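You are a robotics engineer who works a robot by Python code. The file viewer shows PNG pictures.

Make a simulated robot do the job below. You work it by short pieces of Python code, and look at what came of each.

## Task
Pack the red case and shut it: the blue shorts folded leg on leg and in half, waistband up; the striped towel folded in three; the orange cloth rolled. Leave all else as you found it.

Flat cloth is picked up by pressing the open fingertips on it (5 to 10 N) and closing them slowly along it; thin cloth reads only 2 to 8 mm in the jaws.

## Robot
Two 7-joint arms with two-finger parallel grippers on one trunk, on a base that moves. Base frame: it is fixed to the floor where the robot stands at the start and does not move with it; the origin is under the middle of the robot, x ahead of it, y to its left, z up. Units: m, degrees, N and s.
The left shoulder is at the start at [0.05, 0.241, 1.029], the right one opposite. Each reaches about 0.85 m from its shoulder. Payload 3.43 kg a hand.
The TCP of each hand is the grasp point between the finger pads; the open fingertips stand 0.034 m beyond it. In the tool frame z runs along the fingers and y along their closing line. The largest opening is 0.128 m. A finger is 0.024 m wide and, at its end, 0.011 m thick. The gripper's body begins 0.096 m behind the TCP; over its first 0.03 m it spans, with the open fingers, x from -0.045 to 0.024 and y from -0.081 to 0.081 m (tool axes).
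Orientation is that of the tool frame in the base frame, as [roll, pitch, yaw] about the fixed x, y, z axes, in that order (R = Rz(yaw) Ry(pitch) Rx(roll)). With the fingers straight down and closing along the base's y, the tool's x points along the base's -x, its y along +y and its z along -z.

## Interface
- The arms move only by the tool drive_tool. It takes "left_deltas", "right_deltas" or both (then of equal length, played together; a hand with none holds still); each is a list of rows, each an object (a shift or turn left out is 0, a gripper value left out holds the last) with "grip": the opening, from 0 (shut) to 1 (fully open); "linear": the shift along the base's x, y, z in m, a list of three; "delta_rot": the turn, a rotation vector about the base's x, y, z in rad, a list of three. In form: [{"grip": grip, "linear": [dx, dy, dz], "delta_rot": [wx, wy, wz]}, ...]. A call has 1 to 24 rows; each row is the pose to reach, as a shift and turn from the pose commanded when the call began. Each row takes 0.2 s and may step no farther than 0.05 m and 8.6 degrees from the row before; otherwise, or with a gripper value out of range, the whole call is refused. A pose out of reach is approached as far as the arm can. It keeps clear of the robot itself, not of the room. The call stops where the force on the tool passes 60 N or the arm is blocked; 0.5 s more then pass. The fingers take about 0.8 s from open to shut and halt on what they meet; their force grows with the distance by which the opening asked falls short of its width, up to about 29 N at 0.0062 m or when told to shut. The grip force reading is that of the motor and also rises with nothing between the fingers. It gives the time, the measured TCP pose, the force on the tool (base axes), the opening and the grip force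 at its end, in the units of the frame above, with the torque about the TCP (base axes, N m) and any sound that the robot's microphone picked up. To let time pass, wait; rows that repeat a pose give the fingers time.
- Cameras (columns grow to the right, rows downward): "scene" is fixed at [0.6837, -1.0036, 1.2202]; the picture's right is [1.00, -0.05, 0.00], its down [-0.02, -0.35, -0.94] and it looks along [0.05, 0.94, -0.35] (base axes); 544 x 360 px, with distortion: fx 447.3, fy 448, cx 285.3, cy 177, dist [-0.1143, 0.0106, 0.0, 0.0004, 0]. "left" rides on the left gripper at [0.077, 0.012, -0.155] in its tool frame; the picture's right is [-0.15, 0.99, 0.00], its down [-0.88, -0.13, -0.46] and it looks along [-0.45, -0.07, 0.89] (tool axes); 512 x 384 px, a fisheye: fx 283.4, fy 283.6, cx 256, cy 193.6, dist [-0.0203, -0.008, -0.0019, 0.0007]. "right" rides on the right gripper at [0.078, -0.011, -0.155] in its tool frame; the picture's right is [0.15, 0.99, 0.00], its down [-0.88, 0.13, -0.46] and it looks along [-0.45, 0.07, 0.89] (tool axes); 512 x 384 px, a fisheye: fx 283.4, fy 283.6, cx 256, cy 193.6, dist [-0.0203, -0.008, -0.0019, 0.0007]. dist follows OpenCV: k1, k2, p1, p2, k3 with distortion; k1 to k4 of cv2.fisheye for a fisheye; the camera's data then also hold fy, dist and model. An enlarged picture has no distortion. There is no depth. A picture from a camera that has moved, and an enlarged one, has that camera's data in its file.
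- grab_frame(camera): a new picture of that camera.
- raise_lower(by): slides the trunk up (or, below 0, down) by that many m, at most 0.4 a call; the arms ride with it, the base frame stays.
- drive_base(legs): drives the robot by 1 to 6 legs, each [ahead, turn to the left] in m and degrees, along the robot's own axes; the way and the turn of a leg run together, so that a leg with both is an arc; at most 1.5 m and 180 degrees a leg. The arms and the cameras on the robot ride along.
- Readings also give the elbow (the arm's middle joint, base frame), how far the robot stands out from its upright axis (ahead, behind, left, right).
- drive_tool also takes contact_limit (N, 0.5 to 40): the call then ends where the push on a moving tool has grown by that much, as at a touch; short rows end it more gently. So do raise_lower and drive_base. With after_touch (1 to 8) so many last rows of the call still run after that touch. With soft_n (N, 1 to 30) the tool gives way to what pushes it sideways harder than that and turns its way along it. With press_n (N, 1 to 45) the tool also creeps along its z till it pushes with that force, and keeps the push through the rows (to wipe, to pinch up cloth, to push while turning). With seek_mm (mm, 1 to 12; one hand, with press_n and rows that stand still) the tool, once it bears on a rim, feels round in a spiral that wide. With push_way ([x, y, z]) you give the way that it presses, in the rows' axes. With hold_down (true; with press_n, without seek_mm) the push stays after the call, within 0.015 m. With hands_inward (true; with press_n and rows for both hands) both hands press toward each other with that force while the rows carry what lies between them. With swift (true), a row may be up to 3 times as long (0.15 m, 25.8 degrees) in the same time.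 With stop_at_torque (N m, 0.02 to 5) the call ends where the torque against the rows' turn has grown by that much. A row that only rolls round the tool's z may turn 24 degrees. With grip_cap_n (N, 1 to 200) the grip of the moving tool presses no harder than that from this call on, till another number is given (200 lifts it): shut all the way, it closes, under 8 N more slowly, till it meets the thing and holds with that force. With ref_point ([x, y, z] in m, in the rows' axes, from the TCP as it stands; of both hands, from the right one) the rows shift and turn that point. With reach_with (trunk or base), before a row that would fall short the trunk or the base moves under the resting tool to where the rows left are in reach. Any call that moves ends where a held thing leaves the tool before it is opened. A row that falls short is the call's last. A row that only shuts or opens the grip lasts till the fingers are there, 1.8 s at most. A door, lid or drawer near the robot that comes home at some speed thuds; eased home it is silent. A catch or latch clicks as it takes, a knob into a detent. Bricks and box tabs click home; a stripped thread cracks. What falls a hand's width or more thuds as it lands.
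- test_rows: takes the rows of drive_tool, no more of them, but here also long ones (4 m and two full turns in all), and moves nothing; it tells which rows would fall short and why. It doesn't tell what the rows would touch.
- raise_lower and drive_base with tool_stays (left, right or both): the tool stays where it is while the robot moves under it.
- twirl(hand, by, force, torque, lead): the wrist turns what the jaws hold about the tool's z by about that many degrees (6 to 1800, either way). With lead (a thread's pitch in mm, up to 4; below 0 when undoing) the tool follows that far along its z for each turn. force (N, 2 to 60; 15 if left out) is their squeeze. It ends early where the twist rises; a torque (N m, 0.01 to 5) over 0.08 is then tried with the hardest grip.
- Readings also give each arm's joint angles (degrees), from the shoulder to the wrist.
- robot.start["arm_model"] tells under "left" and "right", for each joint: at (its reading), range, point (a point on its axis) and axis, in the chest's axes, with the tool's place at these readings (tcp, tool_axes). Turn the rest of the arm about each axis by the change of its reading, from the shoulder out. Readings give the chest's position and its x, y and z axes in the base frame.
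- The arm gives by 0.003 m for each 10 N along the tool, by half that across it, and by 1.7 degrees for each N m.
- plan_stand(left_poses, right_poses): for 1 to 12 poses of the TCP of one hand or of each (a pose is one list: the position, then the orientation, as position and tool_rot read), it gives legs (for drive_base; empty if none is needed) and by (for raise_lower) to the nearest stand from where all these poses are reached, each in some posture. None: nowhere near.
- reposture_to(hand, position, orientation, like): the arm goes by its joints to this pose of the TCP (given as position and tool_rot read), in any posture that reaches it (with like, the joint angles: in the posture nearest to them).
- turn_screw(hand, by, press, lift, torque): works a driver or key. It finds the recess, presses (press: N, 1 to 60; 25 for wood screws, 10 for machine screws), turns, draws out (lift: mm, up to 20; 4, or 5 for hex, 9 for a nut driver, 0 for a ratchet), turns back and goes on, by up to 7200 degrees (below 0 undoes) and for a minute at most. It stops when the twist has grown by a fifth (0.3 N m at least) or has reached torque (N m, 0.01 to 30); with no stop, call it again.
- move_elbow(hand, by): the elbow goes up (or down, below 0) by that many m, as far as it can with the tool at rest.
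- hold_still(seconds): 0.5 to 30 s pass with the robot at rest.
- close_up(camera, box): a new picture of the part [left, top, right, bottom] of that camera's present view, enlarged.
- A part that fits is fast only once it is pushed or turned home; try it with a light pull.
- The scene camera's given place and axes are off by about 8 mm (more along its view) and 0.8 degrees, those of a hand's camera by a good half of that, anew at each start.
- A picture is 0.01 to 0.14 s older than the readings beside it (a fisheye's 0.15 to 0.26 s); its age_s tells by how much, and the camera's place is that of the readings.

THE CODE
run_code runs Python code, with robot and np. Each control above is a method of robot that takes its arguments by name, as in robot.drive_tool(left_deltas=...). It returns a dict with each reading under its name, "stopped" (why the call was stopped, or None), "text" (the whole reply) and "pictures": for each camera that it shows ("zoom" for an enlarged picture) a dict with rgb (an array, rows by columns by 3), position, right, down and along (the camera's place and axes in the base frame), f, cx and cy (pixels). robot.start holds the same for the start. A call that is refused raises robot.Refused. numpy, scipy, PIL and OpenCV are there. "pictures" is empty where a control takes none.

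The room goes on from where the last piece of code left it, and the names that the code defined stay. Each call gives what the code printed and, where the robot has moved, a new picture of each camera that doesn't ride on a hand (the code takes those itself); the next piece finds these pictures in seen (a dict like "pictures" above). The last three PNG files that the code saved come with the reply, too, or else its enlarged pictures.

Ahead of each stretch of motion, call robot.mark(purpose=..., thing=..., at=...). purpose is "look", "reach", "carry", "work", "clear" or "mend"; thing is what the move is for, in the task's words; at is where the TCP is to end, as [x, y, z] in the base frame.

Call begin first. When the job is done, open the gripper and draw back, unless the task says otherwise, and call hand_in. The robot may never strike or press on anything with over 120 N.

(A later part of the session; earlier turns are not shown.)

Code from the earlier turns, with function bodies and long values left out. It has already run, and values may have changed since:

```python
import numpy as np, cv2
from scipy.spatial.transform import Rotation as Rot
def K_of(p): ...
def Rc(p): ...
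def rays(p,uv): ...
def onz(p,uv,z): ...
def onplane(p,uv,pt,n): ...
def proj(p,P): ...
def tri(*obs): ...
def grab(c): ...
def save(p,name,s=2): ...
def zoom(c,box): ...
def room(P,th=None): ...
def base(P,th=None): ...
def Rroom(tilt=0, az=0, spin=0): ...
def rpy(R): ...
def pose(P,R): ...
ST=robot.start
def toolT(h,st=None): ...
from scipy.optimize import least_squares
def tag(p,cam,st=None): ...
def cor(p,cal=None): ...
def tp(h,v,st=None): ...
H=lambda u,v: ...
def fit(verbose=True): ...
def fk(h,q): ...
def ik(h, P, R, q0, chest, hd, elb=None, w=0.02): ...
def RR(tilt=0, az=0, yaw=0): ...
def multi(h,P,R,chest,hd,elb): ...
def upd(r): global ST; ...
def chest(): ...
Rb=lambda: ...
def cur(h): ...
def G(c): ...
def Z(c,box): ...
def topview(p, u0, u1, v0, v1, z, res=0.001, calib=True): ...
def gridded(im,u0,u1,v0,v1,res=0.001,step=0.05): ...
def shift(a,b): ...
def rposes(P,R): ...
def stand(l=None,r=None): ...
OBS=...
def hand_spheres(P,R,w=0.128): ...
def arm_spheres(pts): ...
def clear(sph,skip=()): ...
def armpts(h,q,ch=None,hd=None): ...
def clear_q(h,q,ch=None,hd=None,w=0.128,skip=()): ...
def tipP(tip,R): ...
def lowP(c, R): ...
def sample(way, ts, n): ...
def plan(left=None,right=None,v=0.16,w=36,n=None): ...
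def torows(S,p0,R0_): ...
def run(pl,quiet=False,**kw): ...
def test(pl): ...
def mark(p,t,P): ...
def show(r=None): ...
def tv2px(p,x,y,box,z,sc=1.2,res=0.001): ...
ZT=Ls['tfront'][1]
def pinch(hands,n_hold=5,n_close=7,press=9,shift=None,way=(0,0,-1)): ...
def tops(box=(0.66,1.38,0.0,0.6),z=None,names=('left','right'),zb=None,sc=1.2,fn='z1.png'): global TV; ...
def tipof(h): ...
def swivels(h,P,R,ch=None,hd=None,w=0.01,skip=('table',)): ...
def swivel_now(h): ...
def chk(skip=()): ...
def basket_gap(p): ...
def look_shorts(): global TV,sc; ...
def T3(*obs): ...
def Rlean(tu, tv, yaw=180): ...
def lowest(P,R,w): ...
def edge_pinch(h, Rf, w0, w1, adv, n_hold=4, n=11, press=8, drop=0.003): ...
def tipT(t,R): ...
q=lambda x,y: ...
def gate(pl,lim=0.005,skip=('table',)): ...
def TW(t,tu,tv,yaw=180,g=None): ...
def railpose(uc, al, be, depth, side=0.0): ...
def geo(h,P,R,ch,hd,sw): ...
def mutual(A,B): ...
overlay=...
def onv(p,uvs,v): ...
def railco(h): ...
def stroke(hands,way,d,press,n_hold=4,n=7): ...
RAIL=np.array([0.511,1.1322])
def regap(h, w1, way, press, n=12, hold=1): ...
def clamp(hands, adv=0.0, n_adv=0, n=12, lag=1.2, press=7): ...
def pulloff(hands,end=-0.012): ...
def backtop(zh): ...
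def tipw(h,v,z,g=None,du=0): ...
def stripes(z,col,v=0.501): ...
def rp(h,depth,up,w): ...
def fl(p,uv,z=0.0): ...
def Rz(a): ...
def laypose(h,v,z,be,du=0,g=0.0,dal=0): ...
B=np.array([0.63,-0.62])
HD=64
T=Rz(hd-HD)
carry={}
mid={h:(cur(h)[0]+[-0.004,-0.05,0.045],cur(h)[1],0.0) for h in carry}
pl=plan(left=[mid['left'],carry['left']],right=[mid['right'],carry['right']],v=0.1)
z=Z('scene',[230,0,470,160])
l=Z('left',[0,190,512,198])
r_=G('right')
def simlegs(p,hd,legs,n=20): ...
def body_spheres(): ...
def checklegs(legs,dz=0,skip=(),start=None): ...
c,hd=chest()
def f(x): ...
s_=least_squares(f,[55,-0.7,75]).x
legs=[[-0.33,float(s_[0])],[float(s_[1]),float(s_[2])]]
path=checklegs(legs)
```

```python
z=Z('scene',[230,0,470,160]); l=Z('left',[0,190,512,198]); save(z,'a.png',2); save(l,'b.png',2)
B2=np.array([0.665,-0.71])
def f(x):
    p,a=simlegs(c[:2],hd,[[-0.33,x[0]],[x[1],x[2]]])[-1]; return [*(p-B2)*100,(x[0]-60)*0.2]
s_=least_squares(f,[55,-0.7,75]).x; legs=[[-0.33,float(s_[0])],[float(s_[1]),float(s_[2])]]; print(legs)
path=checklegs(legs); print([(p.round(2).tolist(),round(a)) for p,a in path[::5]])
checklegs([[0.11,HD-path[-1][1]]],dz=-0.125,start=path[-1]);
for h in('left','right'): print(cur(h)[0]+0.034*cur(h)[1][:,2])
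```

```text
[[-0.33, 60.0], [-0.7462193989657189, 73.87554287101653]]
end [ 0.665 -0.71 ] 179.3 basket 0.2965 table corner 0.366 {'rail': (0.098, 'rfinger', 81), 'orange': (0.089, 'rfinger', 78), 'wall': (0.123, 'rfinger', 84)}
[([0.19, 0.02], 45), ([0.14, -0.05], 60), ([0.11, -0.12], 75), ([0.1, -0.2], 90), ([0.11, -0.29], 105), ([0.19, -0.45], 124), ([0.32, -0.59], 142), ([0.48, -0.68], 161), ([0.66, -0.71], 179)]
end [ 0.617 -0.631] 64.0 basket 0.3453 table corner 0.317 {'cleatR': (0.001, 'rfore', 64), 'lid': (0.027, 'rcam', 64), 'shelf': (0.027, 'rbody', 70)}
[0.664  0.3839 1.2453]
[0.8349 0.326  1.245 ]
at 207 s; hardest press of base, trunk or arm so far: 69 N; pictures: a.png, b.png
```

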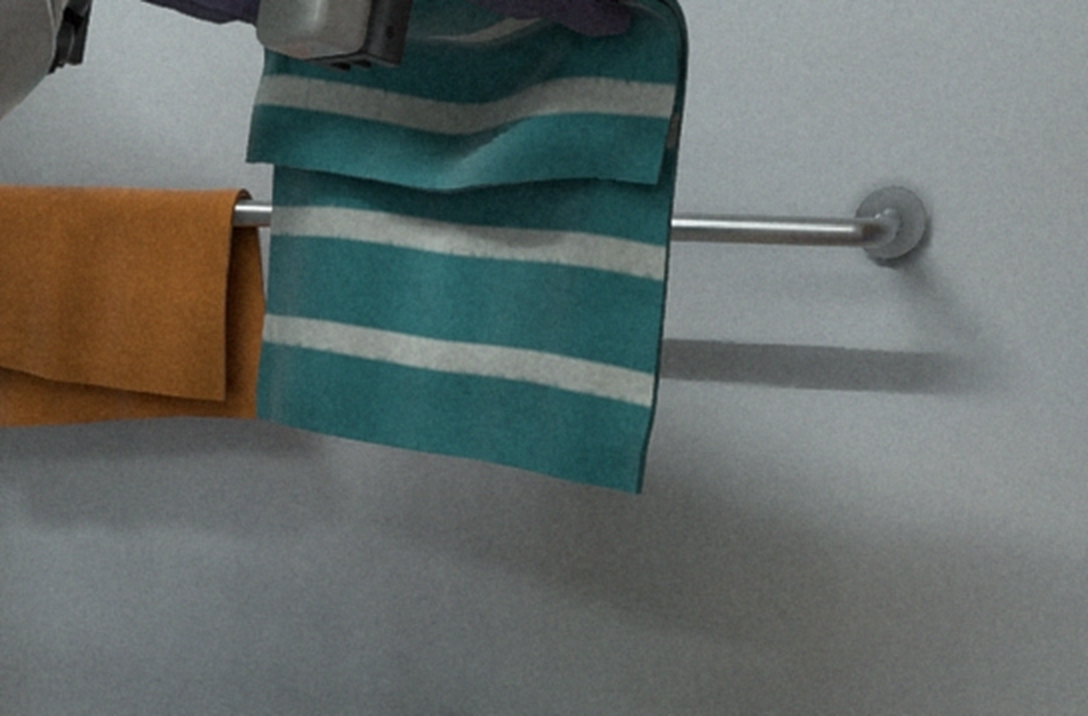

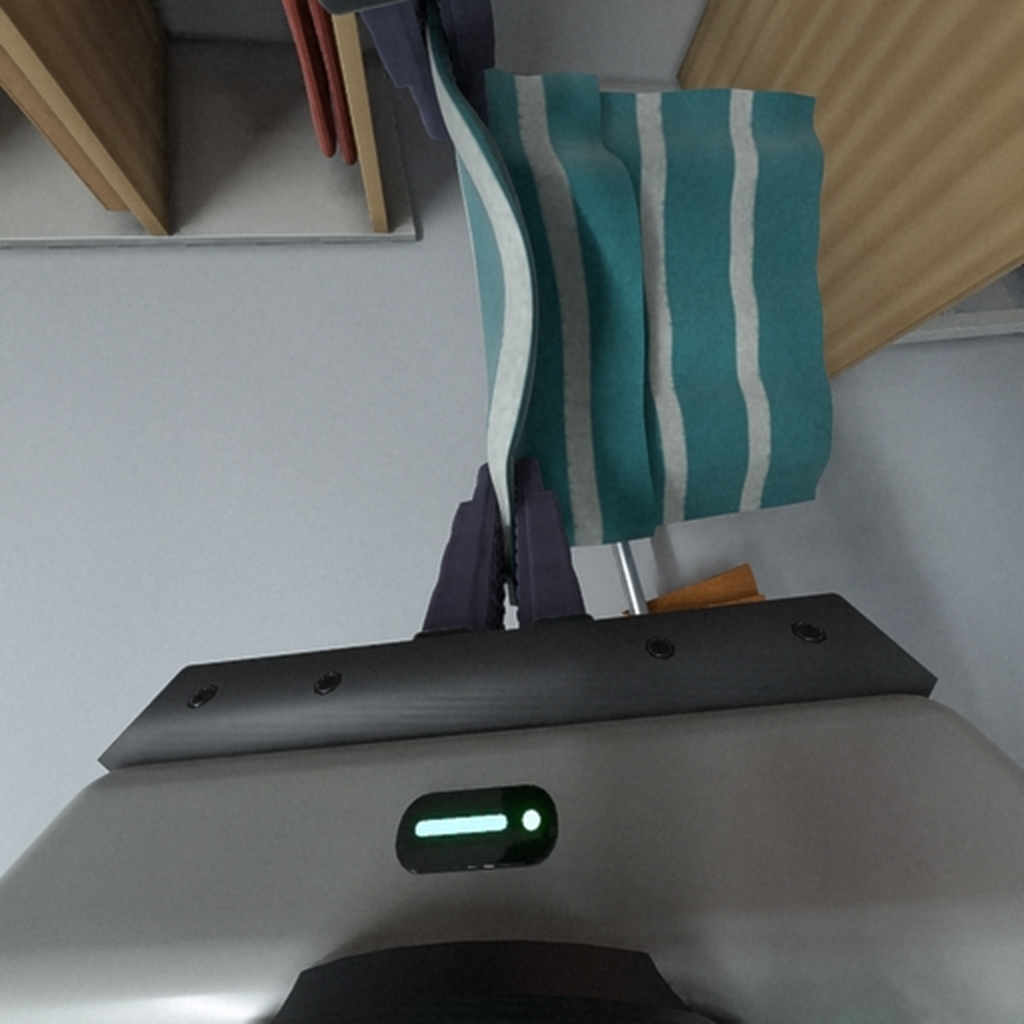

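```python
for a,b in (((257,417),(815,498)),((640,492),(814,97)),((247,161),(655,535)),((657,183),(597,73))):
    print(T3((z,np.array(a)/2),(l,np.array(b)/2)))
print([basket_gap(p) for p,a in path[::3]])
mark('carry','striped towel',[1.13,-0.13,1.13])
r=robot.drive_base(legs=legs); show(r); print(r['text'][:300])
l=Z('left',[0,190,512,198]); r_=Z('right',[0,190,512,198]); save(l,'b.png',1.5); save(r_,'c.png',1.5)
```

```text
(array([0.6241, 0.4162, 1.0245]), [0.0036, 0.0036])
(array([0.8602, 0.3308, 1.0151]), [0.0003, 0.0003])
(array([0.6226, 0.3952, 1.1656]), [0.0, 0.0])
(array([0.8583, 0.3251, 1.1634]), [0.0007, 0.0007])
[0.2874, 0.3125, 0.3307, 0.3415, 0.3445, 0.3436, 0.3421, 0.3398, 0.3399, 0.3443, 0.363, 0.3933, 0.4172, 0.4197]
NOTE: None ['hardest press of base, trunk or arm so far: 69 N', 'cut short: leg 2']
t 214.6 chest [ 0.662 -0.716  1.226] hd 178.5
  l [ 0.1065 -0.6174  1.2537] z [-0.97 -0.05 -0.25] x [-0.07  0.99  0.1 ] F [-0.1 -3.9 -0.7] w 0.0062 gf 14.2 elb [ 0.335 -0.901  1.373] q [ 119   -5 -101   93 -135   92   20]
  r [ 0.0323 -0.4501  1.254 ] z [-0.96 -0.12 -0.26] x [-0.14  0.99  0.07] F [ 0. -3.  2.] w 0.0062 gf 14.3 elb [ 0.446 -0.216  1.202] q [  79   57  -59  112 -141   58  136]
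time_s: 214.6
left_position: [-0.1557, -0.6069, 1.2537]
left_tool_rot: [-104.7, -5.5, 70.1]
left_force: [-1.7, -3.5, -0.7]
left_ft_torque: [0.05, 0.17, -0.74]
left_grip_width: 0.0062
left_gripper_force: 14.2
left_joint angles: [119.2, -5.0, -100.9, 92.7, -135.1, 92.3, 20.1]
left_elbow: [-0.063, -0.9
at 215 s; hardest press of base, trunk or arm so far: 69 N; pictures: scene, b.png, c.png
```

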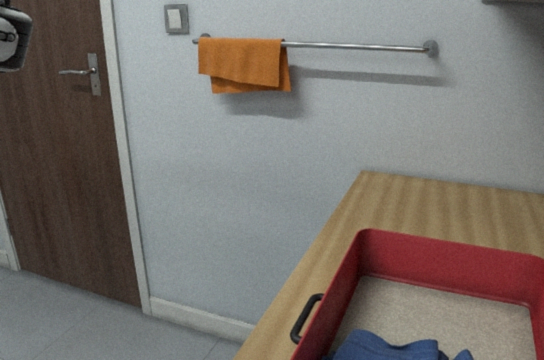

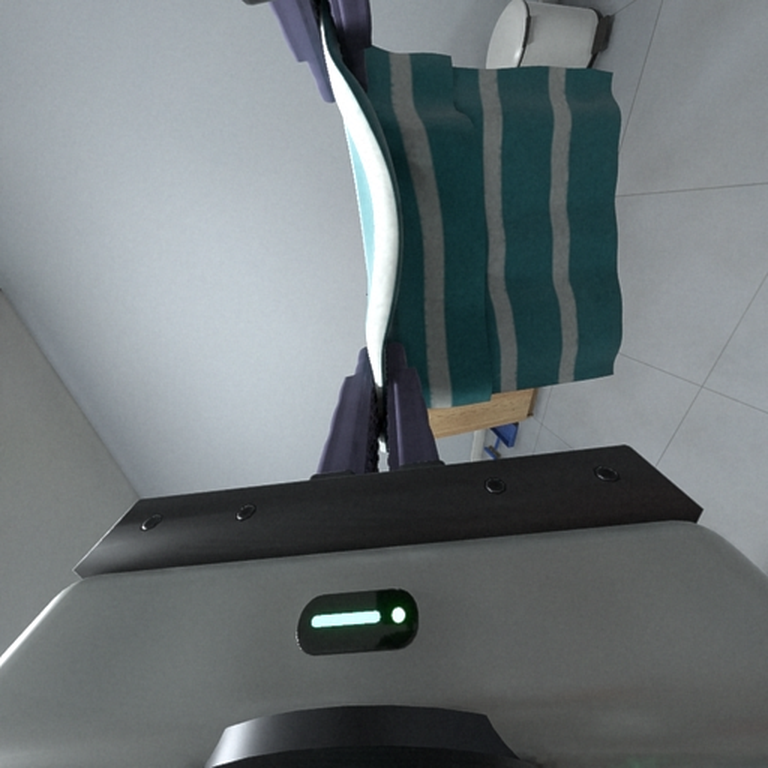

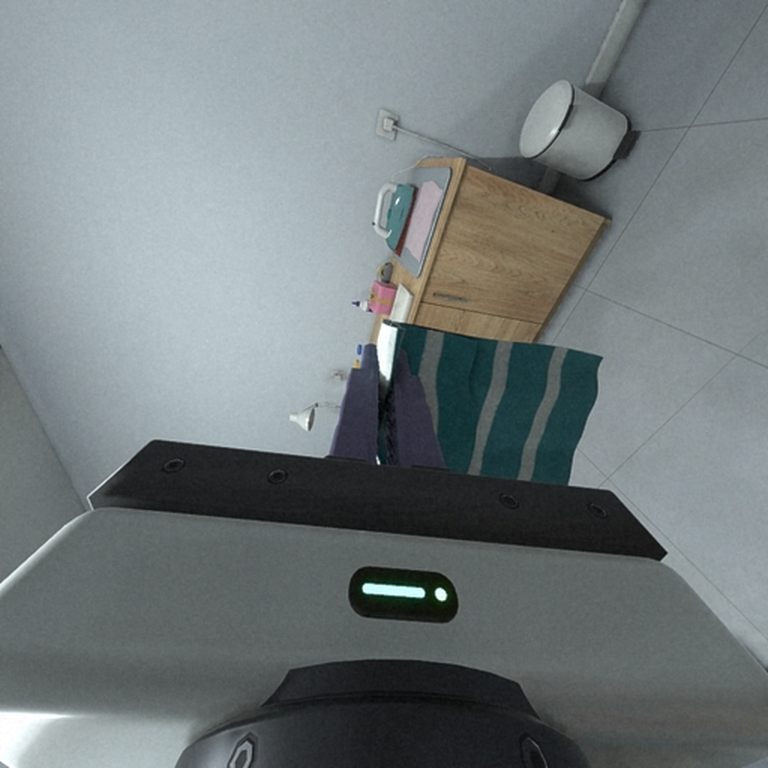

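```python
print(r['text']); print(r['stopped'])
```

```text
time_s: 214.6
left_position: [-0.1557, -0.6069, 1.2537]
left_tool_rot: [-104.7, -5.5, 70.1]
left_force: [-1.7, -3.5, -0.7]
left_ft_torque: [0.05, 0.17, -0.74]
left_grip_width: 0.0062
left_gripper_force: 14.2
left_joint angles: [119.2, -5.0, -100.9, 92.7, -135.1, 92.3, 20.1]
left_elbow: [-0.063, -0.959, 1.373]
right_position: [-0.1548, -0.4239, 1.254]
right_tool_rot: [-105.3, -4.2, 74.0]
right_force: [-1.2, -2.7, 2.0]
right_ft_torque: [0.38, -0.04, -0.02]
right_grip_width: 0.0062
right_gripper_force: 14.3
right_joint angles: [79.2, 57.3, -59.4, 111.8, -140.9, 57.6, 136.2]
right_elbow: [0.318, -0.38, 1.202]
trunk travel left (down, up): [-0.398, 0.003]
robot x, y, heading: [0.3094, -0.9238, 154.3]
stands out: [0.68, 0.28, 0.3, 0.56]
chest position: [0.3102, -0.9244, 1.2264]
chest axes: [[-0.8992, 0.4375, 0.0], [-0.4375, -0.8992, -0.0001], [0.0, -0.0001, 1.0]]
hardest press of base, trunk or arm so far: 69 N
stops so far: 2
cut short: leg 2
None
at 215 s; hardest press of base, trunk or arm so far: 69 N; pictures: none, as the robot has not moved
```

```python
legs=[[0.10,-90]]
checklegs(legs,dz=-0.12)
mark('carry','striped towel',[0.90,-0.02,1.134])
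r=robot.raise_lower(by=-0.12); show(r)
r=robot.drive_base(legs=legs); show(r); chk()
l=Z('left',[0,190,512,198]); r_=Z('right',[0,190,512,198]); save(l,'b.png',2); save(r_,'c.png',2)
```

```text
end [ 0.6   -0.651] 88.5 basket 0.3672 table corner 0.343 {'cleatR': (0.067, 'rfore', 88), 'shelf': (0.096, 'rfore', 88), 'lid': (0.072, 'rupper', 93)}
NOTE: None ['hardest press of base, trunk or arm so far: 69 N']
t 217.6 chest [ 0.662 -0.716  1.107] hd 178.5
  l [ 0.1063 -0.6176  1.1344] z [-0.97 -0.05 -0.25] x [-0.07  0.99  0.1 ] F [ 0.1 -3.  -1.8] w 0.0062 gf 14.5 elb [ 0.337 -0.901  1.253] q [ 119   -5 -101   93 -135   92   20]
  r [ 0.0326 -0.4501  1.1351] z [-0.96 -0.12 -0.26] x [-0.14  0.99  0.07] F [ 0.9 -3.2  2. ] w 0.0062 gf 14.2 elb [ 0.446 -0.217  1.083] q [  79   57  -59  112 -141   58  136]
NOTE: None ['hardest press of base, trunk or arm so far: 69 N']
t 222.0 chest [ 0.599 -0.651  1.107] hd 88.7
  l [ 0.6952 -0.0956  1.1336] z [-0.05  0.97 -0.25] x [0.99 0.07 0.1 ] F [-4.3  0.5 -0.7] w 0.0062 gf 14.1 elb [ 0.412 -0.326  1.253] q [ 119   -5 -101   93 -135   92   20]
  r [ 0.8615 -0.0205  1.1343] z [-0.12  0.96 -0.26] x [0.99 0.14 0.08] F [-1.8 -1.3  1.9] w 0.0062 gf 14.3 elb [ 1.097 -0.432  1.082] q [  79   57  -59  112 -142   58  136]
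   left swivel,d (30, 0.449) [(0.257, 'cleatR', 'cam'), (0.257, 'shelf', 'cam'), (0.268, 'cfront', 'body')]
   right swivel,d (-18, 0.374) [(0.068, 'cleatR', 'fore'), (0.072, 'lid', 'upper'), (0.097, 'shelf', 'fore')]
at 223 s; hardest press of base, trunk or arm so far: 69 N; pictures: scene, b.png, c.png
```

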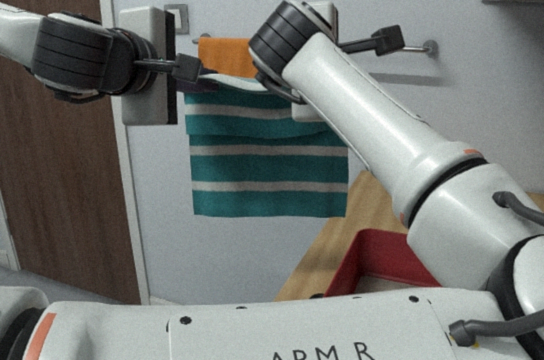

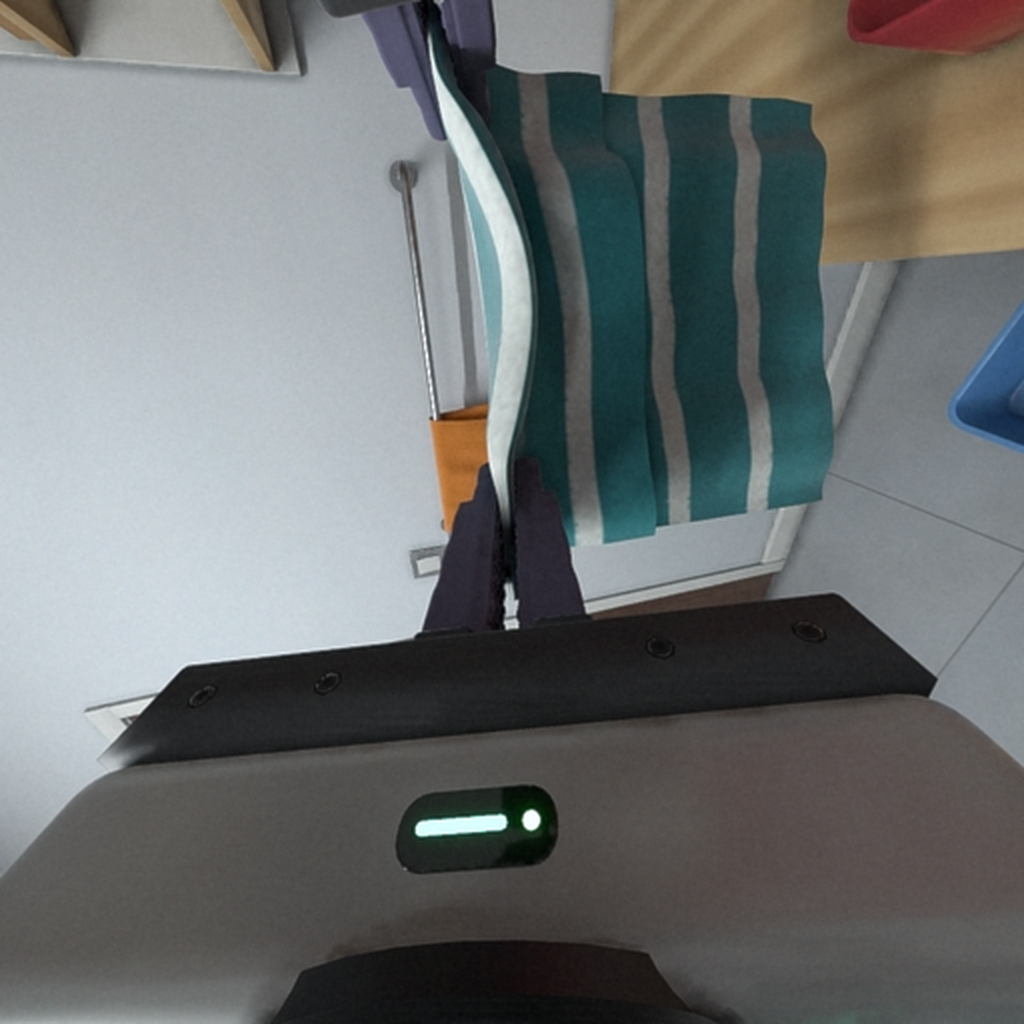

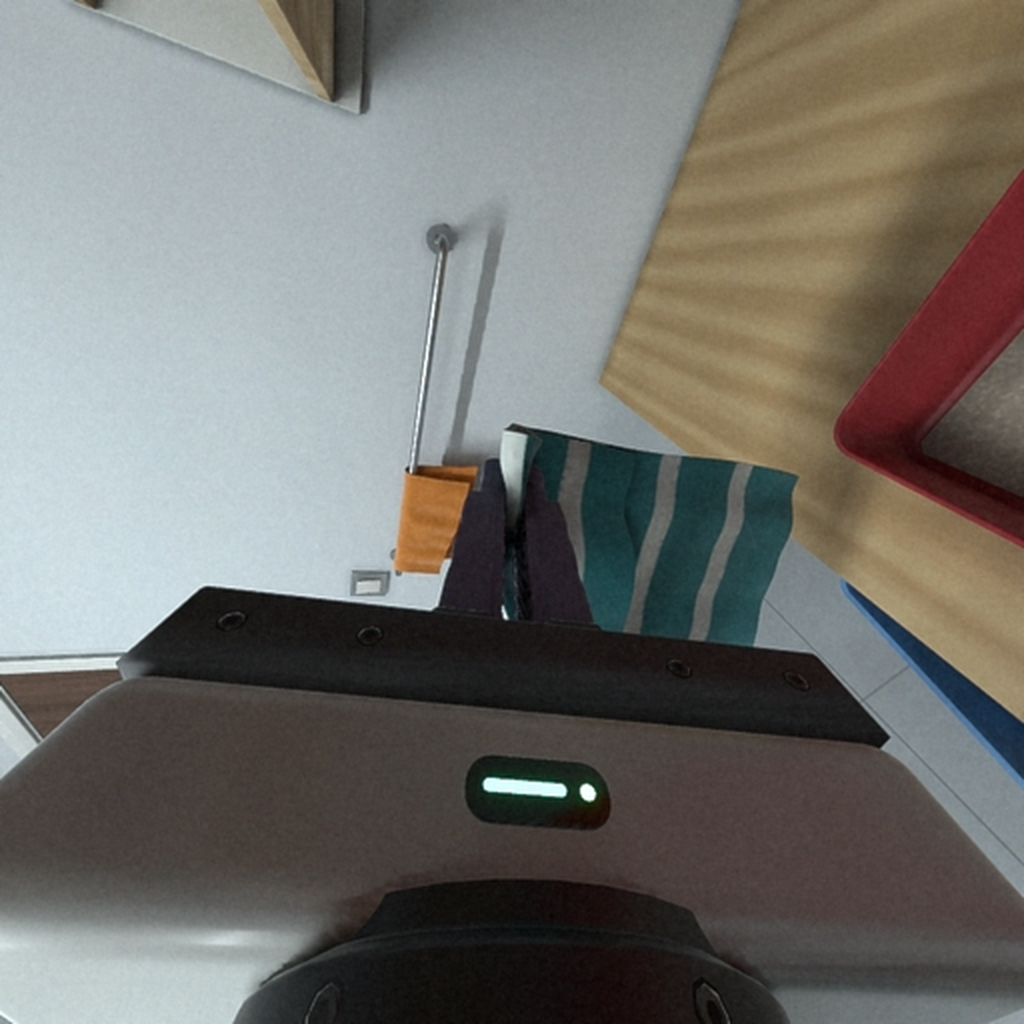

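```python
def boxpts(u0,u1,v0,v1,z,n=25):
    t=np.linspace(0,1,n)
    return np.r_[np.c_[u0+(u1-u0)*t,np.full(n,v0),np.full(n,z)],np.c_[u0+(u1-u0)*t,np.full(n,v1),np.full(n,z)],np.c_[np.full(n,u0),v0+(v1-v0)*t,np.full(n,z)],np.c_[np.full(n,u1),v0+(v1-v0)*t,np.full(n,z)]]
REF=np.r_[boxpts(0.895,1.2,-0.35,0.054,0.873),boxpts(0.7915,1.365,-0.367,0.576,ZT,40),np.c_[np.linspace(0.295,0.95,15),np.full(15,RAIL[0]),np.full(15,RAIL[1])],boxpts(0.905,1.19,-0.34,0.047,0.783)]
def front(p,pts):
    X=base(pts); return pts[((X-p['position'])@p['along'])>0.03]
save(overlay(r_,front(r_,REF),2),'c.png',1); save(overlay(l,front(l,REF),2),'b.png',1)
for dz in (0,-0.02): checklegs([[0.03,-23]],dz=dz)
```

```text
end [ 0.606 -0.622] 65.7 basket 0.3374 table corner 0.315 {'cleatR': (-0.0, 'rfore', 66), 'lid': (0.047, 'rcam', 66), 'shelf': (0.021, 'rbody', 69)}
end [ 0.606 -0.622] 65.7 basket 0.3374 table corner 0.315 {'lid': (0.047, 'rcam', 66), 'cleatR': (0.018, 'rfore', 66), 'shelf': (0.041, 'rbody', 69)}
at 223 s; hardest press of base, trunk or arm so far: 69 N; pictures: c.png, b.png
```

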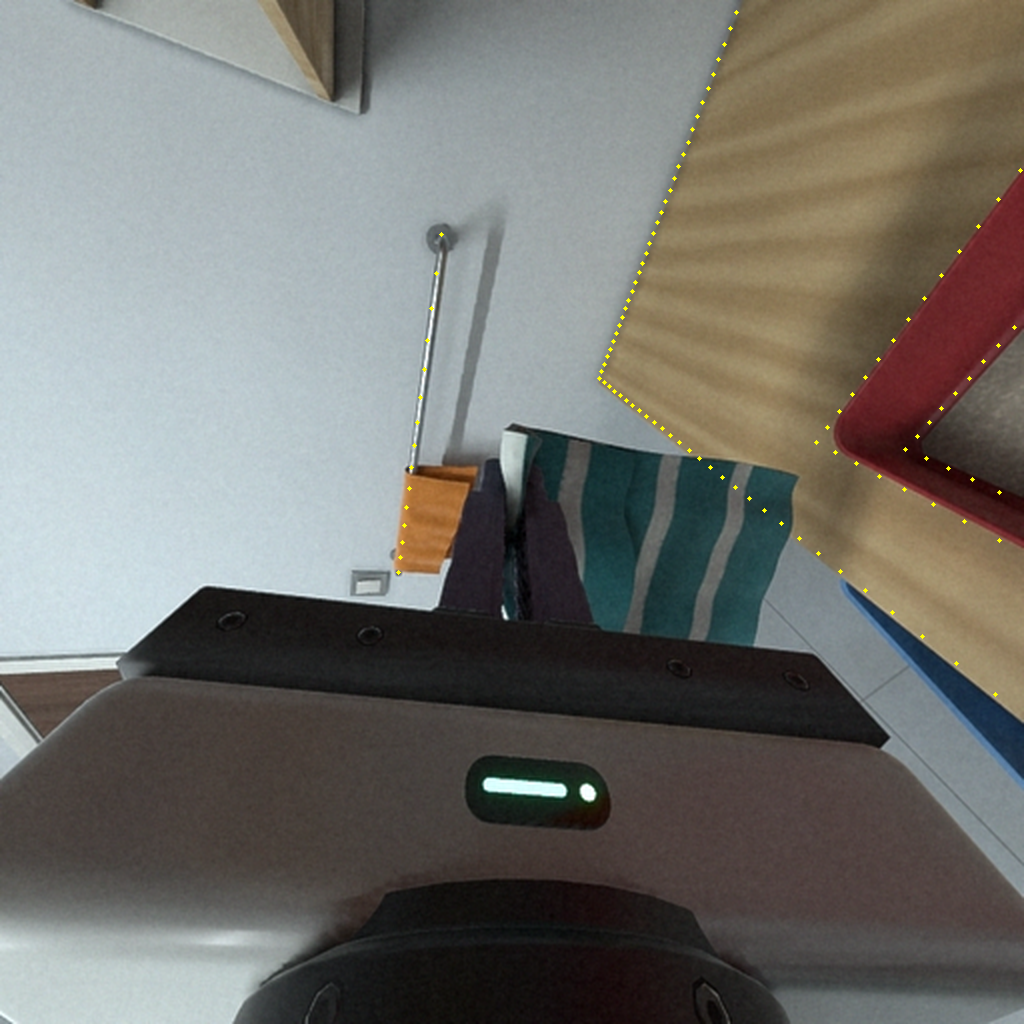

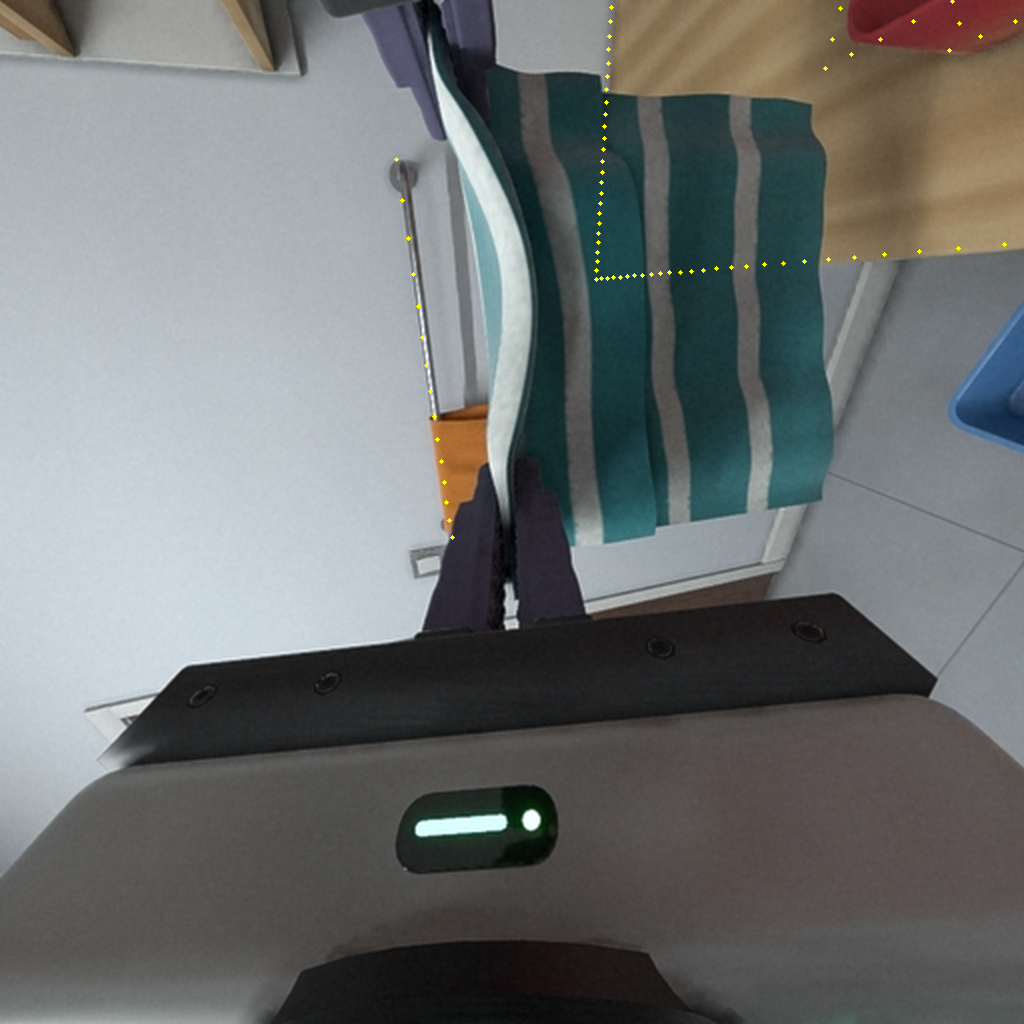

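```python
def tip(h):
    p,R=cur(h); return p+0.034*R[:,2]
ax=tip('right')-tip('left'); ax[2]=0; ax/=np.linalg.norm(ax); Q=Rot.from_rotvec(ax*np.radians(7)).as_matrix()
W_={h:[(tip(h)-[0,0,0.002]-0.034*(Q@cur(h)[1])[:,2],Q@cur(h)[1],0.0)] for h in('left','right')}
print({h:W_[h][0][1][:,2].round(2) for h in W_})
pl=plan(**W_,w=20); test(pl)
mark('carry','striped towel',[1.11,-0.13,1.13])
r=run(pl); 
_=checklegs([[0.035,-24]])
```

```text
{'left': array([-0.06,  0.99, -0.14]), 'right': array([-0.13,  0.98, -0.15])}
2 rows: every row is in reach
   left {}
   right {}
NOTE: None ["left joints allow a turn about the tool's z of: [80.0, -160.0]", "right joints allow a turn about the tool's z of: [90.0, -360.0]", 'hardest press of base, trunk or arm so far: 69 N']
t 223.7 chest [ 0.599 -0.651  1.107] hd 88.7
  l [ 0.6953 -0.0967  1.1278] z [-0.06  0.99 -0.14] x [1.   0.07 0.06] F [-4.   0.7  0.5] w 0.0062 gf 14.1 elb [ 0.422 -0.327  1.251] q [ 119   -7 -106   95 -141   94   24]
  r [ 0.8616 -0.0215  1.1285] z [-0.13  0.98 -0.15] x [0.99 0.14 0.05] F [-2.3 -1.5  2.3] w 0.0062 gf 14.3 elb [ 1.102 -0.444  1.065] q [  73   59  -58  115 -153   52  144]
end [ 0.607 -0.617] 64.7 basket 0.3325 table corner 0.31 {'lid': (0.04, 'rcam', 65), 'cleatR': (0.016, 'rbody', 65), 'shelf': (0.043, 'rbody', 69)}
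at 224 s; hardest press of base, trunk or arm so far: 69 N; pictures: scene
```

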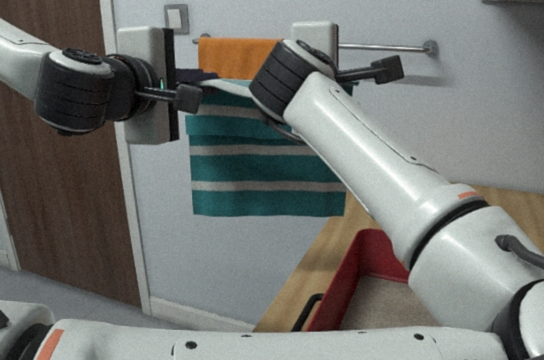

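```python
r=robot.drive_base(legs=[[0.035,-24]]); show(r); chk()
print(tip('left'),tip('right'))
l=Z('left',[0,190,512,198]); r_=Z('right',[0,190,512,198])
save(overlay(r_,front(r_,REF),2),'c.png',1); save(overlay(l,front(l,REF),2),'b.png',1); save(G('scene'),'a.png',2)
```

```text
NOTE: None ['hardest press of base, trunk or arm so far: 69 N']
t 226.3 chest [ 0.607 -0.617  1.107] hd 64.9
  l [ 0.9192 -0.1487  1.1274] z [ 0.35  0.93 -0.14] x [ 0.94 -0.34  0.06] F [-2.6  2.  -0.9] w 0.0062 gf 14.4 elb [ 0.576 -0.249  1.25 ] q [ 119   -7 -106   95 -141   94   24]
  r [ 1.1015 -0.1468  1.1285] z [ 0.28  0.95 -0.15] x [ 0.96 -0.27  0.05] F [-2.8  0.5  1.6] w 0.0062 gf 14.0 elb [ 1.151 -0.63   1.064] q [  72   59  -58  115 -153   52  144]
   left swivel,d (34, 0.442) [(0.12, 'cleatR', 'cam'), (0.139, 'shelf', 'cam'), (0.188, 'cfront', 'body')]
   right swivel,d (-17, 0.362) [(0.017, 'cleatR', 'body'), (0.041, 'lid', 'cam'), (0.043, 'shelf', 'body')]
[ 0.931  -0.1171  1.1227] [ 1.1109 -0.1145  1.1234]
at 228 s; hardest press of base, trunk or arm so far: 69 N; pictures: scene, c.png, b.png, a.png
```

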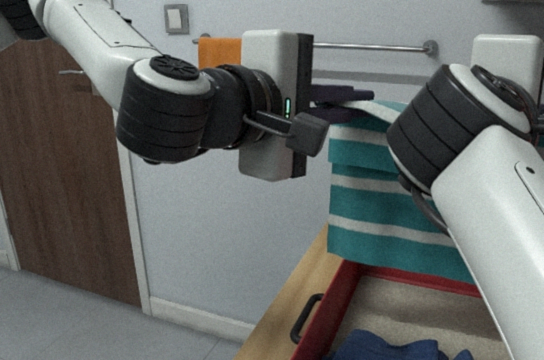

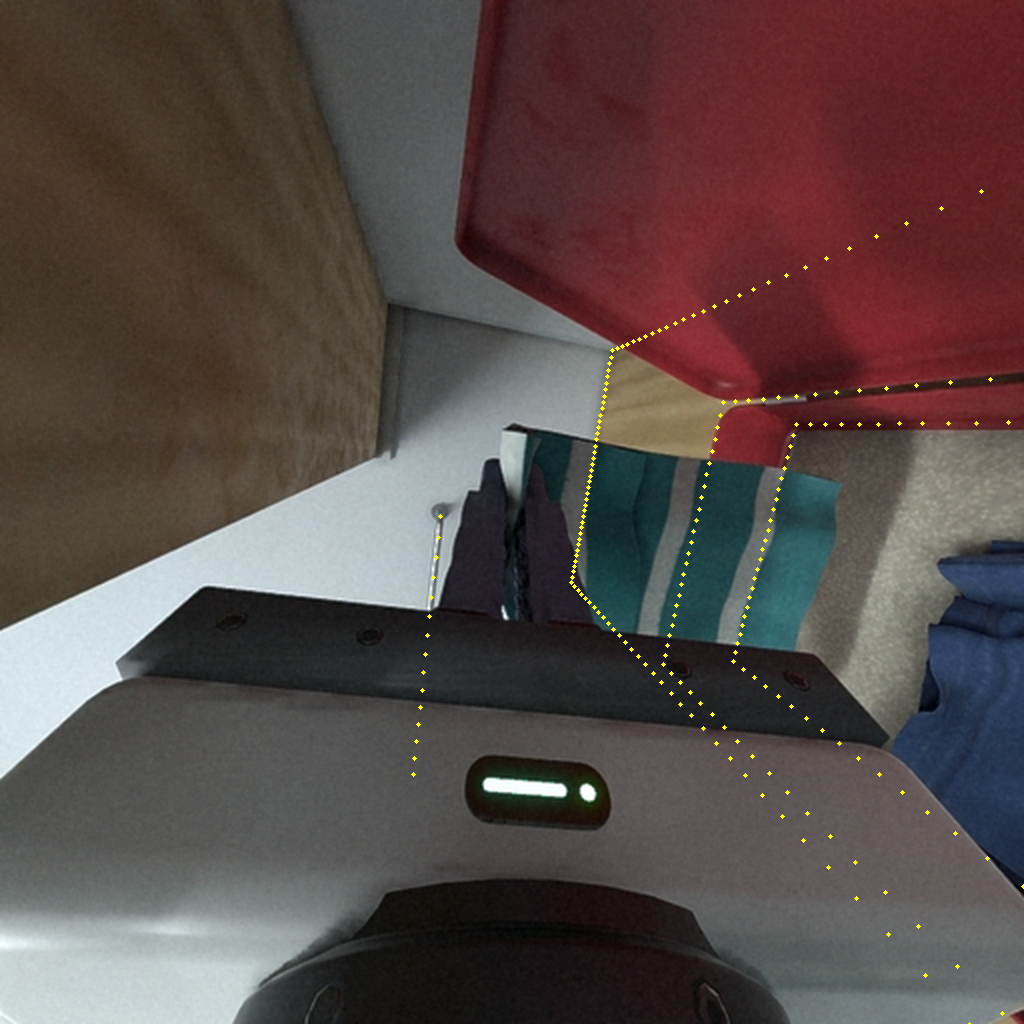

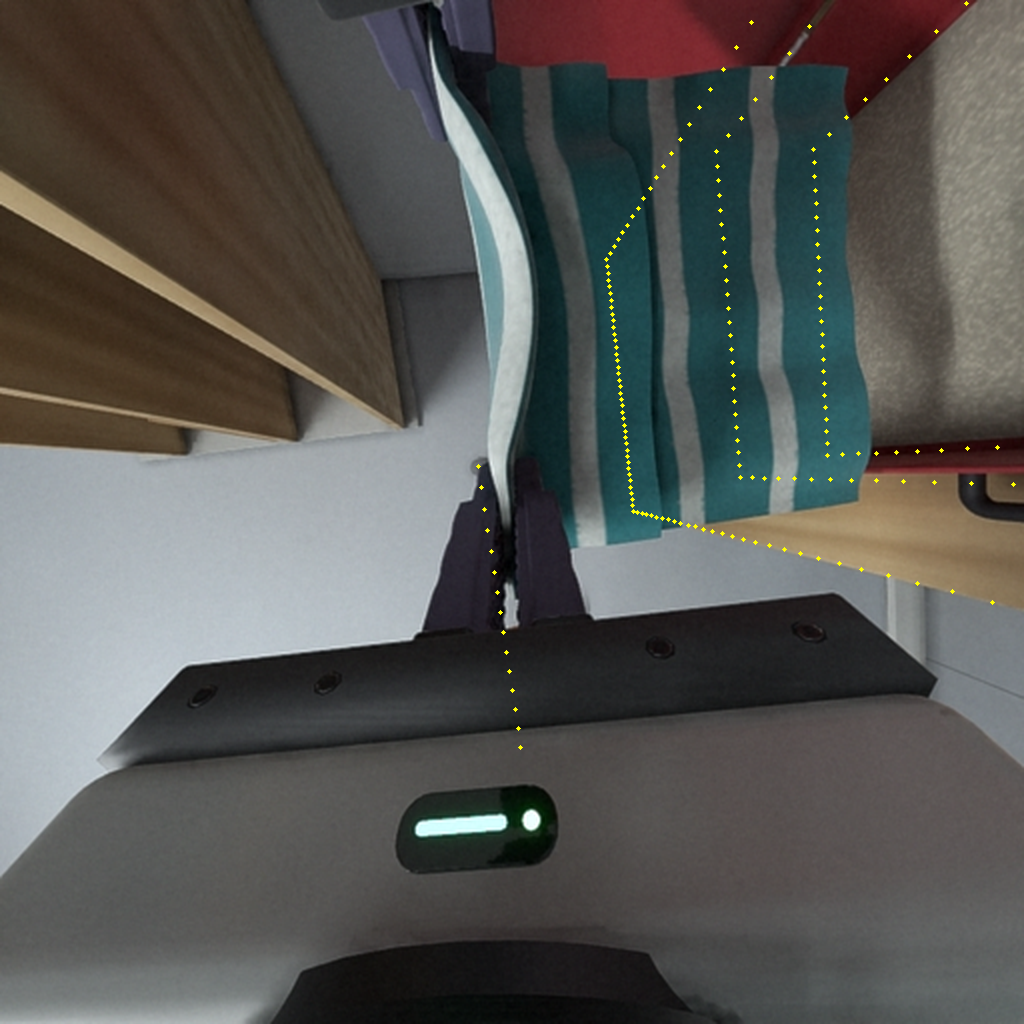

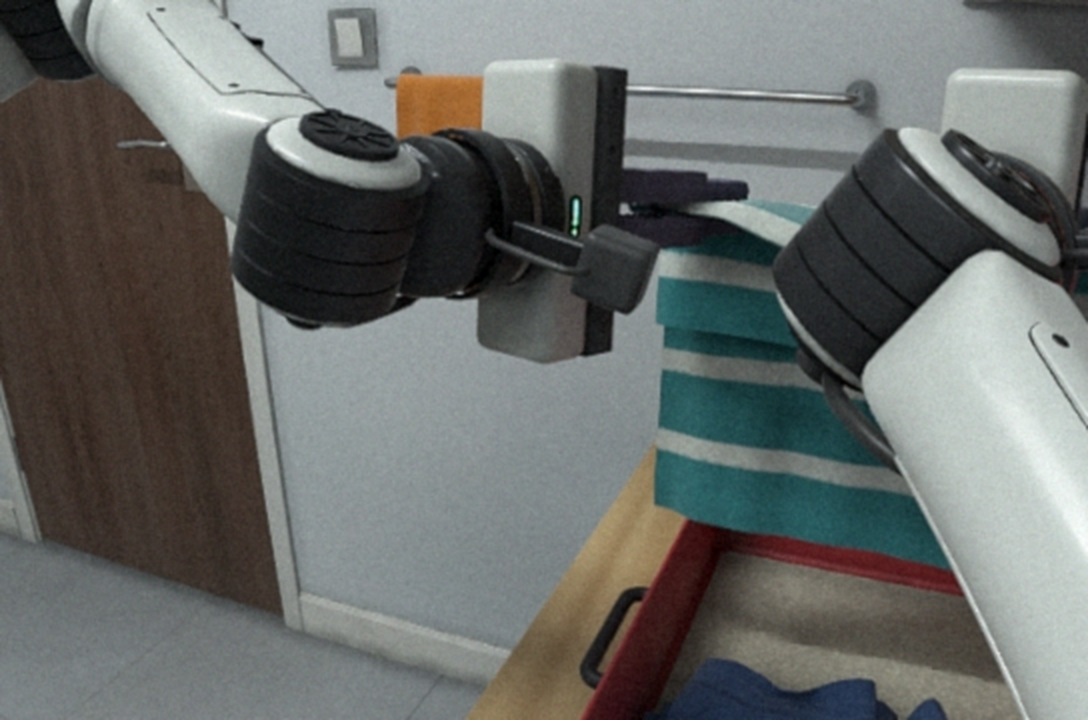

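```python
s=G('scene'); l=Z('left',[0,190,512,198]); r_=Z('right',[0,190,512,198])
save(l,'b.png',2); save(r_,'c.png',2)
print('hem L',T3((s,(655/2,502/2)),(l,(858/2,499/2))),'hem R',T3((r_,(840/2,482/2)),(l,(847/2,67/2))))
print('front rim outer',fl2:=room(onz(cor(l),np.array([[900,471],[1000,471]])/2,0.873)).round(4))
print('front rim inner',room(onz(cor(l),np.array([[900,461],[1000,459]])/2,0.873)).round(4))
print('floor front edge',room(onz(cor(l),np.array([[900,445],[1000,437]])/2,0.783)).round(4))
print('floor back edge',room(onz(cor(r_),np.array([[830,431],[1000,430]])/2,0.783)).round(4))
print('shorts edge',room(onz(cor(r_),np.array([[938,563],[930,627],[918,712],[892,745]])/2,0.80)).round(4))
print('lid top-left corner',onv(r_,np.array([[457,240],[600,340]])/2,0.05))
```

```text
hem L (array([ 0.8847, -0.094 ,  0.8995]), [0.0024, 0.0024]) hem R (array([ 1.1332, -0.0981,  0.8953]), [0.0044, 0.0044])
front rim outer [[ 0.9011 -0.096   0.873 ]
 [ 0.9012 -0.1429  0.873 ]]
front rim inner [[ 0.9074 -0.0961  0.873 ]
 [ 0.9073 -0.1429  0.873 ]]
floor front edge [[ 0.91   -0.0212  0.783 ]
 [ 0.9114 -0.0835  0.783 ]]
floor back edge [[ 1.1826  0.0065  0.783 ]
 [ 1.1844 -0.1123  0.783 ]]
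shorts edge [[ 1.0864 -0.1142  0.8   ]
 [ 1.04   -0.1221  0.8   ]
 [ 0.9773 -0.1319  0.8   ]
 [ 0.9427 -0.1248  0.8   ]]
lid top-left corner [[1.2867 0.05   1.161 ]
 [1.2335 0.05   1.0212]]
at 228 s; hardest press of base, trunk or arm so far: 69 N; pictures: b.png, c.png
```

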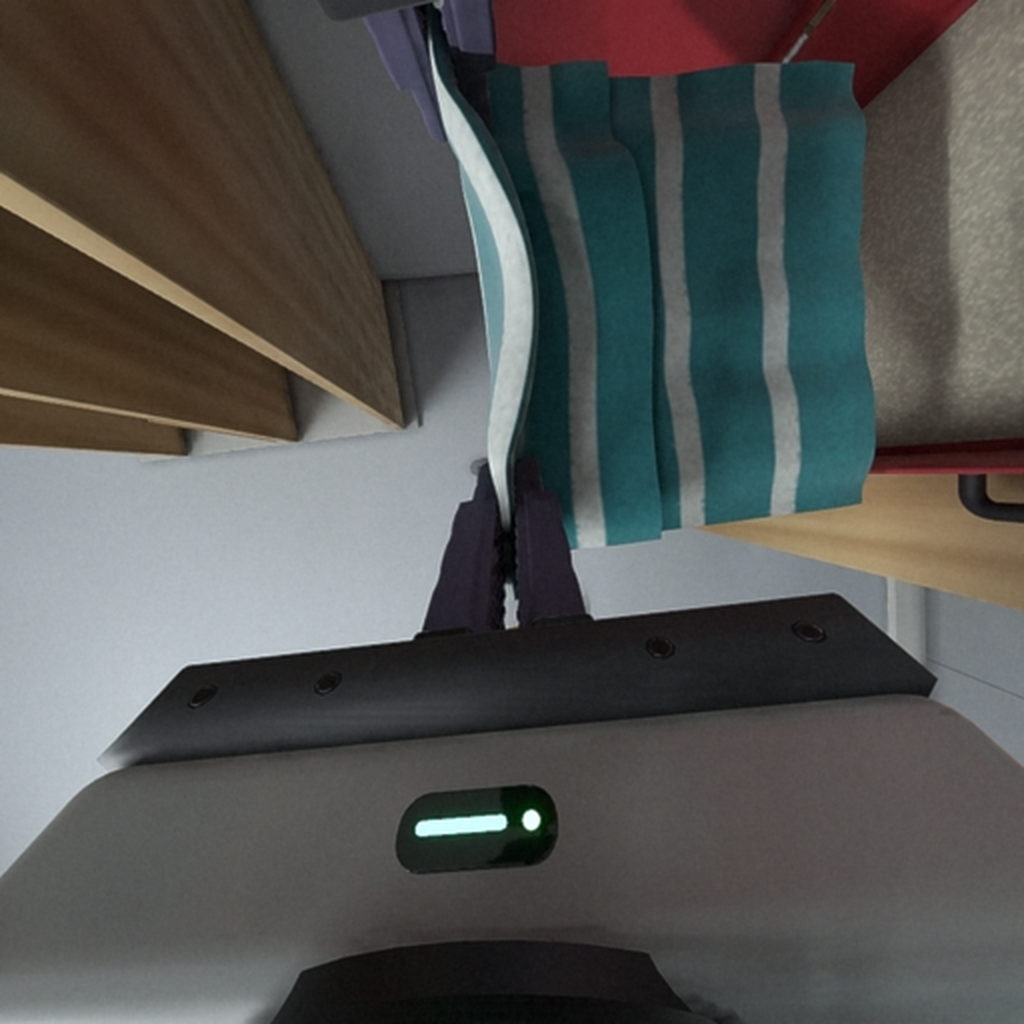

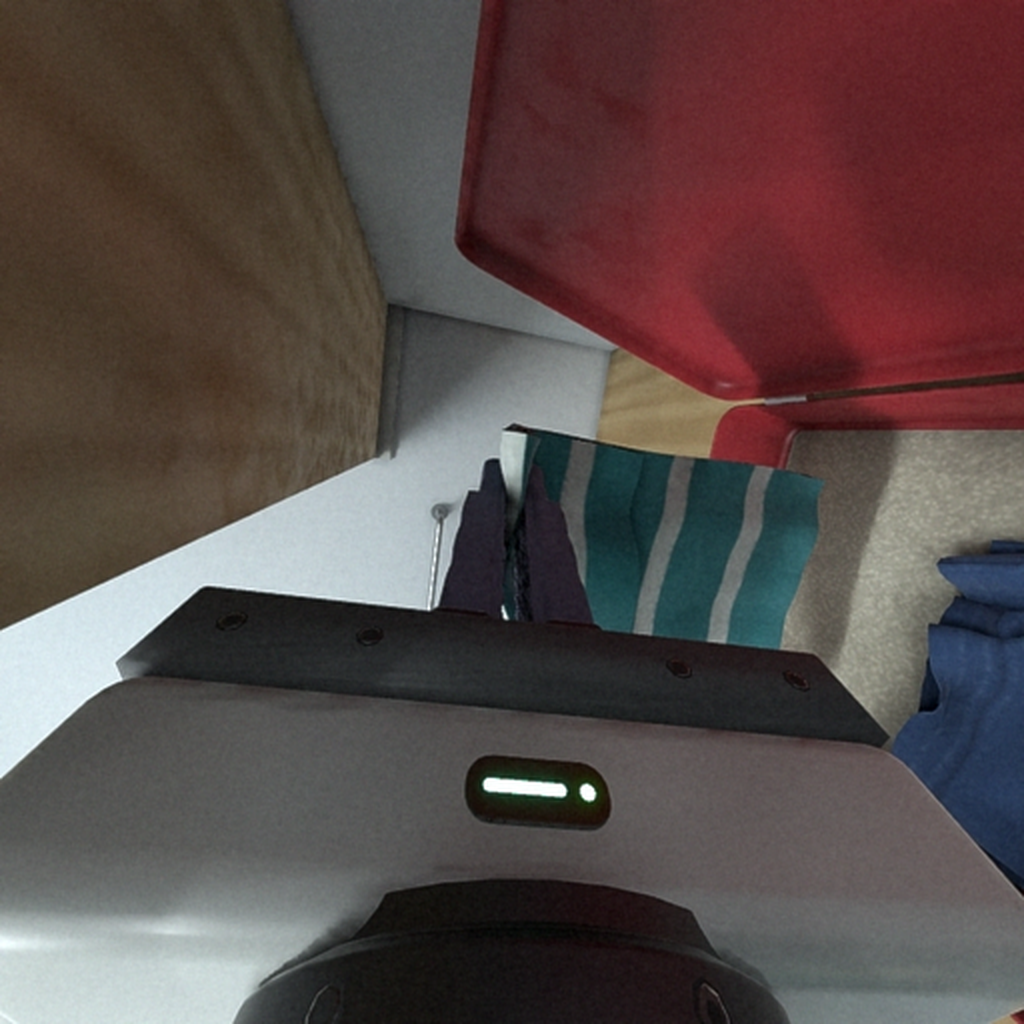

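```python
OBS['cfront']=([0.899,-0.355,0.78],[0.908,0.05,0.873]); OBS['cleft']=([0.9,0.045,0.78],[1.2,0.056,0.875]); OBS['cback']=([1.187,-0.35,0.78],[1.2,0.056,0.875])
OBS['lid']=([1.195,-0.355,0.873],[1.25,0.056,0.95]); OBS['lid2']=([1.21,-0.355,0.95],[1.28,0.056,1.05]); OBS['lid3']=([1.232,-0.355,1.05],[1.31,0.056,1.175])
UT={'left':0.9685,'right':1.1485}
def both(seq,**k): return {h:[laypose(h,*x,**k) for x in seq] for h in('left','right')}
def armcheck(pl,sw={'left':25,'right':-17},step=2,skip=('table',)):
    c,hd=chest()
    for h,S in pl.items():
        D=[];best={}
        for i in sorted(set(list(range(0,len(S),step))+[len(S)-1])):
            P,R,g=S[i]; d,q2,q6,pts=geo(h,P,R,c,hd,sw[h]); D.append((d,q2,q6))
            for x,nm,part in clear(arm_spheres(pts),skip):
                if x<best.get(nm,(9,))[0]: best[nm]=(x,part,i)
        D=np.array(D); print('  ',h,'d',D[:,0].min().round(3),D[:,0].max().round(3),'q2min',D[:,1].min().round(),'q6max',D[:,2].max().round(),{k:v for k,v in best.items() if v[0]<0.06})
seq=[(-0.125,1.116,80),(-0.132,1.075,74),(-0.134,1.016,66),(-0.105,1.0,62),(0.016,0.874,45)]
pl=plan(**both(seq),v=0.07,w=20); test(pl); armcheck(pl)
for x in [(-0.015,0.845,33),(-0.05,0.806,22)]:
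    for h in('left','right'):
        P,R,_=laypose(h,*x); print(h,x,np.round(geo(h,P,R,*chest(),0)[:3],3),clear(hand_spheres(P,R,0.007),('table',)))
```

```text
25 rows: every row is in reach
   left {'cfront': (0.026, 'body', 24), 'cleft': (0.022, 'finger', 24)}
   right {'cleatR': (0.014, 'body', 1), 'lid2': (0.021, 'cam', 20), 'lid': (0.037, 'finger', 16), 'cback': (0.029, 'finger', 23), 'cleft': (0.022, 'finger', 24)}
   left d 0.453 0.557 q2min -15.0 q6max 93.0 {}
   right d 0.366 0.557 q2min 22.0 q6max 53.0 {'cleatR': (0.028, 'fore', 0)}
left (-0.015, 0.845, 33) [ 0.562 -7.167 59.077] [(0.024, 'cfront', 'body'), (0.048, 'cleft', 'finger'), (0.177, 'cright', 'body')]
right (-0.015, 0.845, 33) [ 0.566 20.343 54.268] [(0.021, 'lid2', 'cam'), (0.029, 'cback', 'finger'), (0.04, 'lid', 'finger')]
left (-0.05, 0.806, 22) [ 0.569 -7.958 58.528] [(0.012, 'cfront', 'body'), (0.081, 'cleft', 'finger'), (0.162, 'cright', 'body')]
right (-0.05, 0.806, 22) [ 0.576 17.461 62.542] [(0.021, 'lid2', 'cam'), (0.029, 'cback', 'finger'), (0.037, 'lid', 'cam')]
at 228 s; hardest press of base, trunk or arm so far: 69 N; pictures: scene
```

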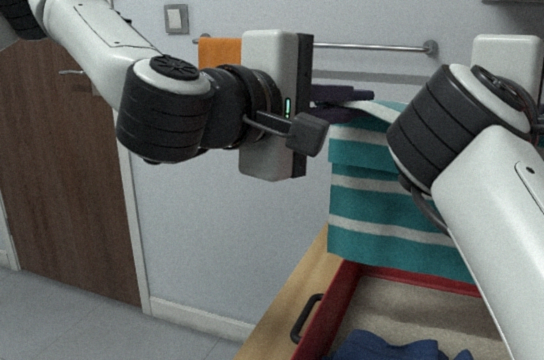

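```python
pl=plan(**both(seq[:3]),v=0.06,w=20)
mark('carry','striped towel',pl['right'][-1][0])
r=run(pl); chk(('table',)); print(tip('left'),tip('right'))
s=G('scene'); l=Z('left',[0,190,512,198]); r_=Z('right',[0,190,512,198])
save(l,'b.png',2); save(r_,'c.png',2)
```

```text
NOTE: None ["left joints allow a turn about the tool's z of: [60.0, -160.0]", "right joints allow a turn about the tool's z of: [100.0, -350.0]", 'hardest press of base, trunk or arm so far: 69 N']
t 230.9 chest [ 0.607 -0.617  1.106] hd 64.9
  l [ 0.957  -0.1632  1.0292] z [ 0.36  0.85 -0.38] x [ 0.93 -0.33  0.14] F [-4.1  1.9 -0.3] w 0.0062 gf 14.7 elb [ 0.607 -0.246  1.196] q [ 108  -12 -105   86 -137   88   26]
  r [ 1.1388 -0.1642  1.0289] z [ 0.29  0.87 -0.39] x [ 0.96 -0.27  0.12] F [-2.6 -0.3  2.5] w 0.0062 gf 14.5 elb [ 1.153 -0.653  1.06 ] q [  70   63  -62  111 -142   52  134]
   left swivel,d (26, 0.473) [(0.116, 'cfront', 'body'), (0.133, 'cright', 'body'), (0.134, 'cleatR', 'cam')]
   right swivel,d (-13, 0.378) [(0.043, 'lid3', 'cam'), (0.045, 'lid2', 'cam'), (0.068, 'lid', 'finger')]
[ 0.9693 -0.1342  1.0164] [ 1.1487 -0.1345  1.0157]
at 232 s; hardest press of base, trunk or arm so far: 69 N; pictures: scene, b.png, c.png
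```

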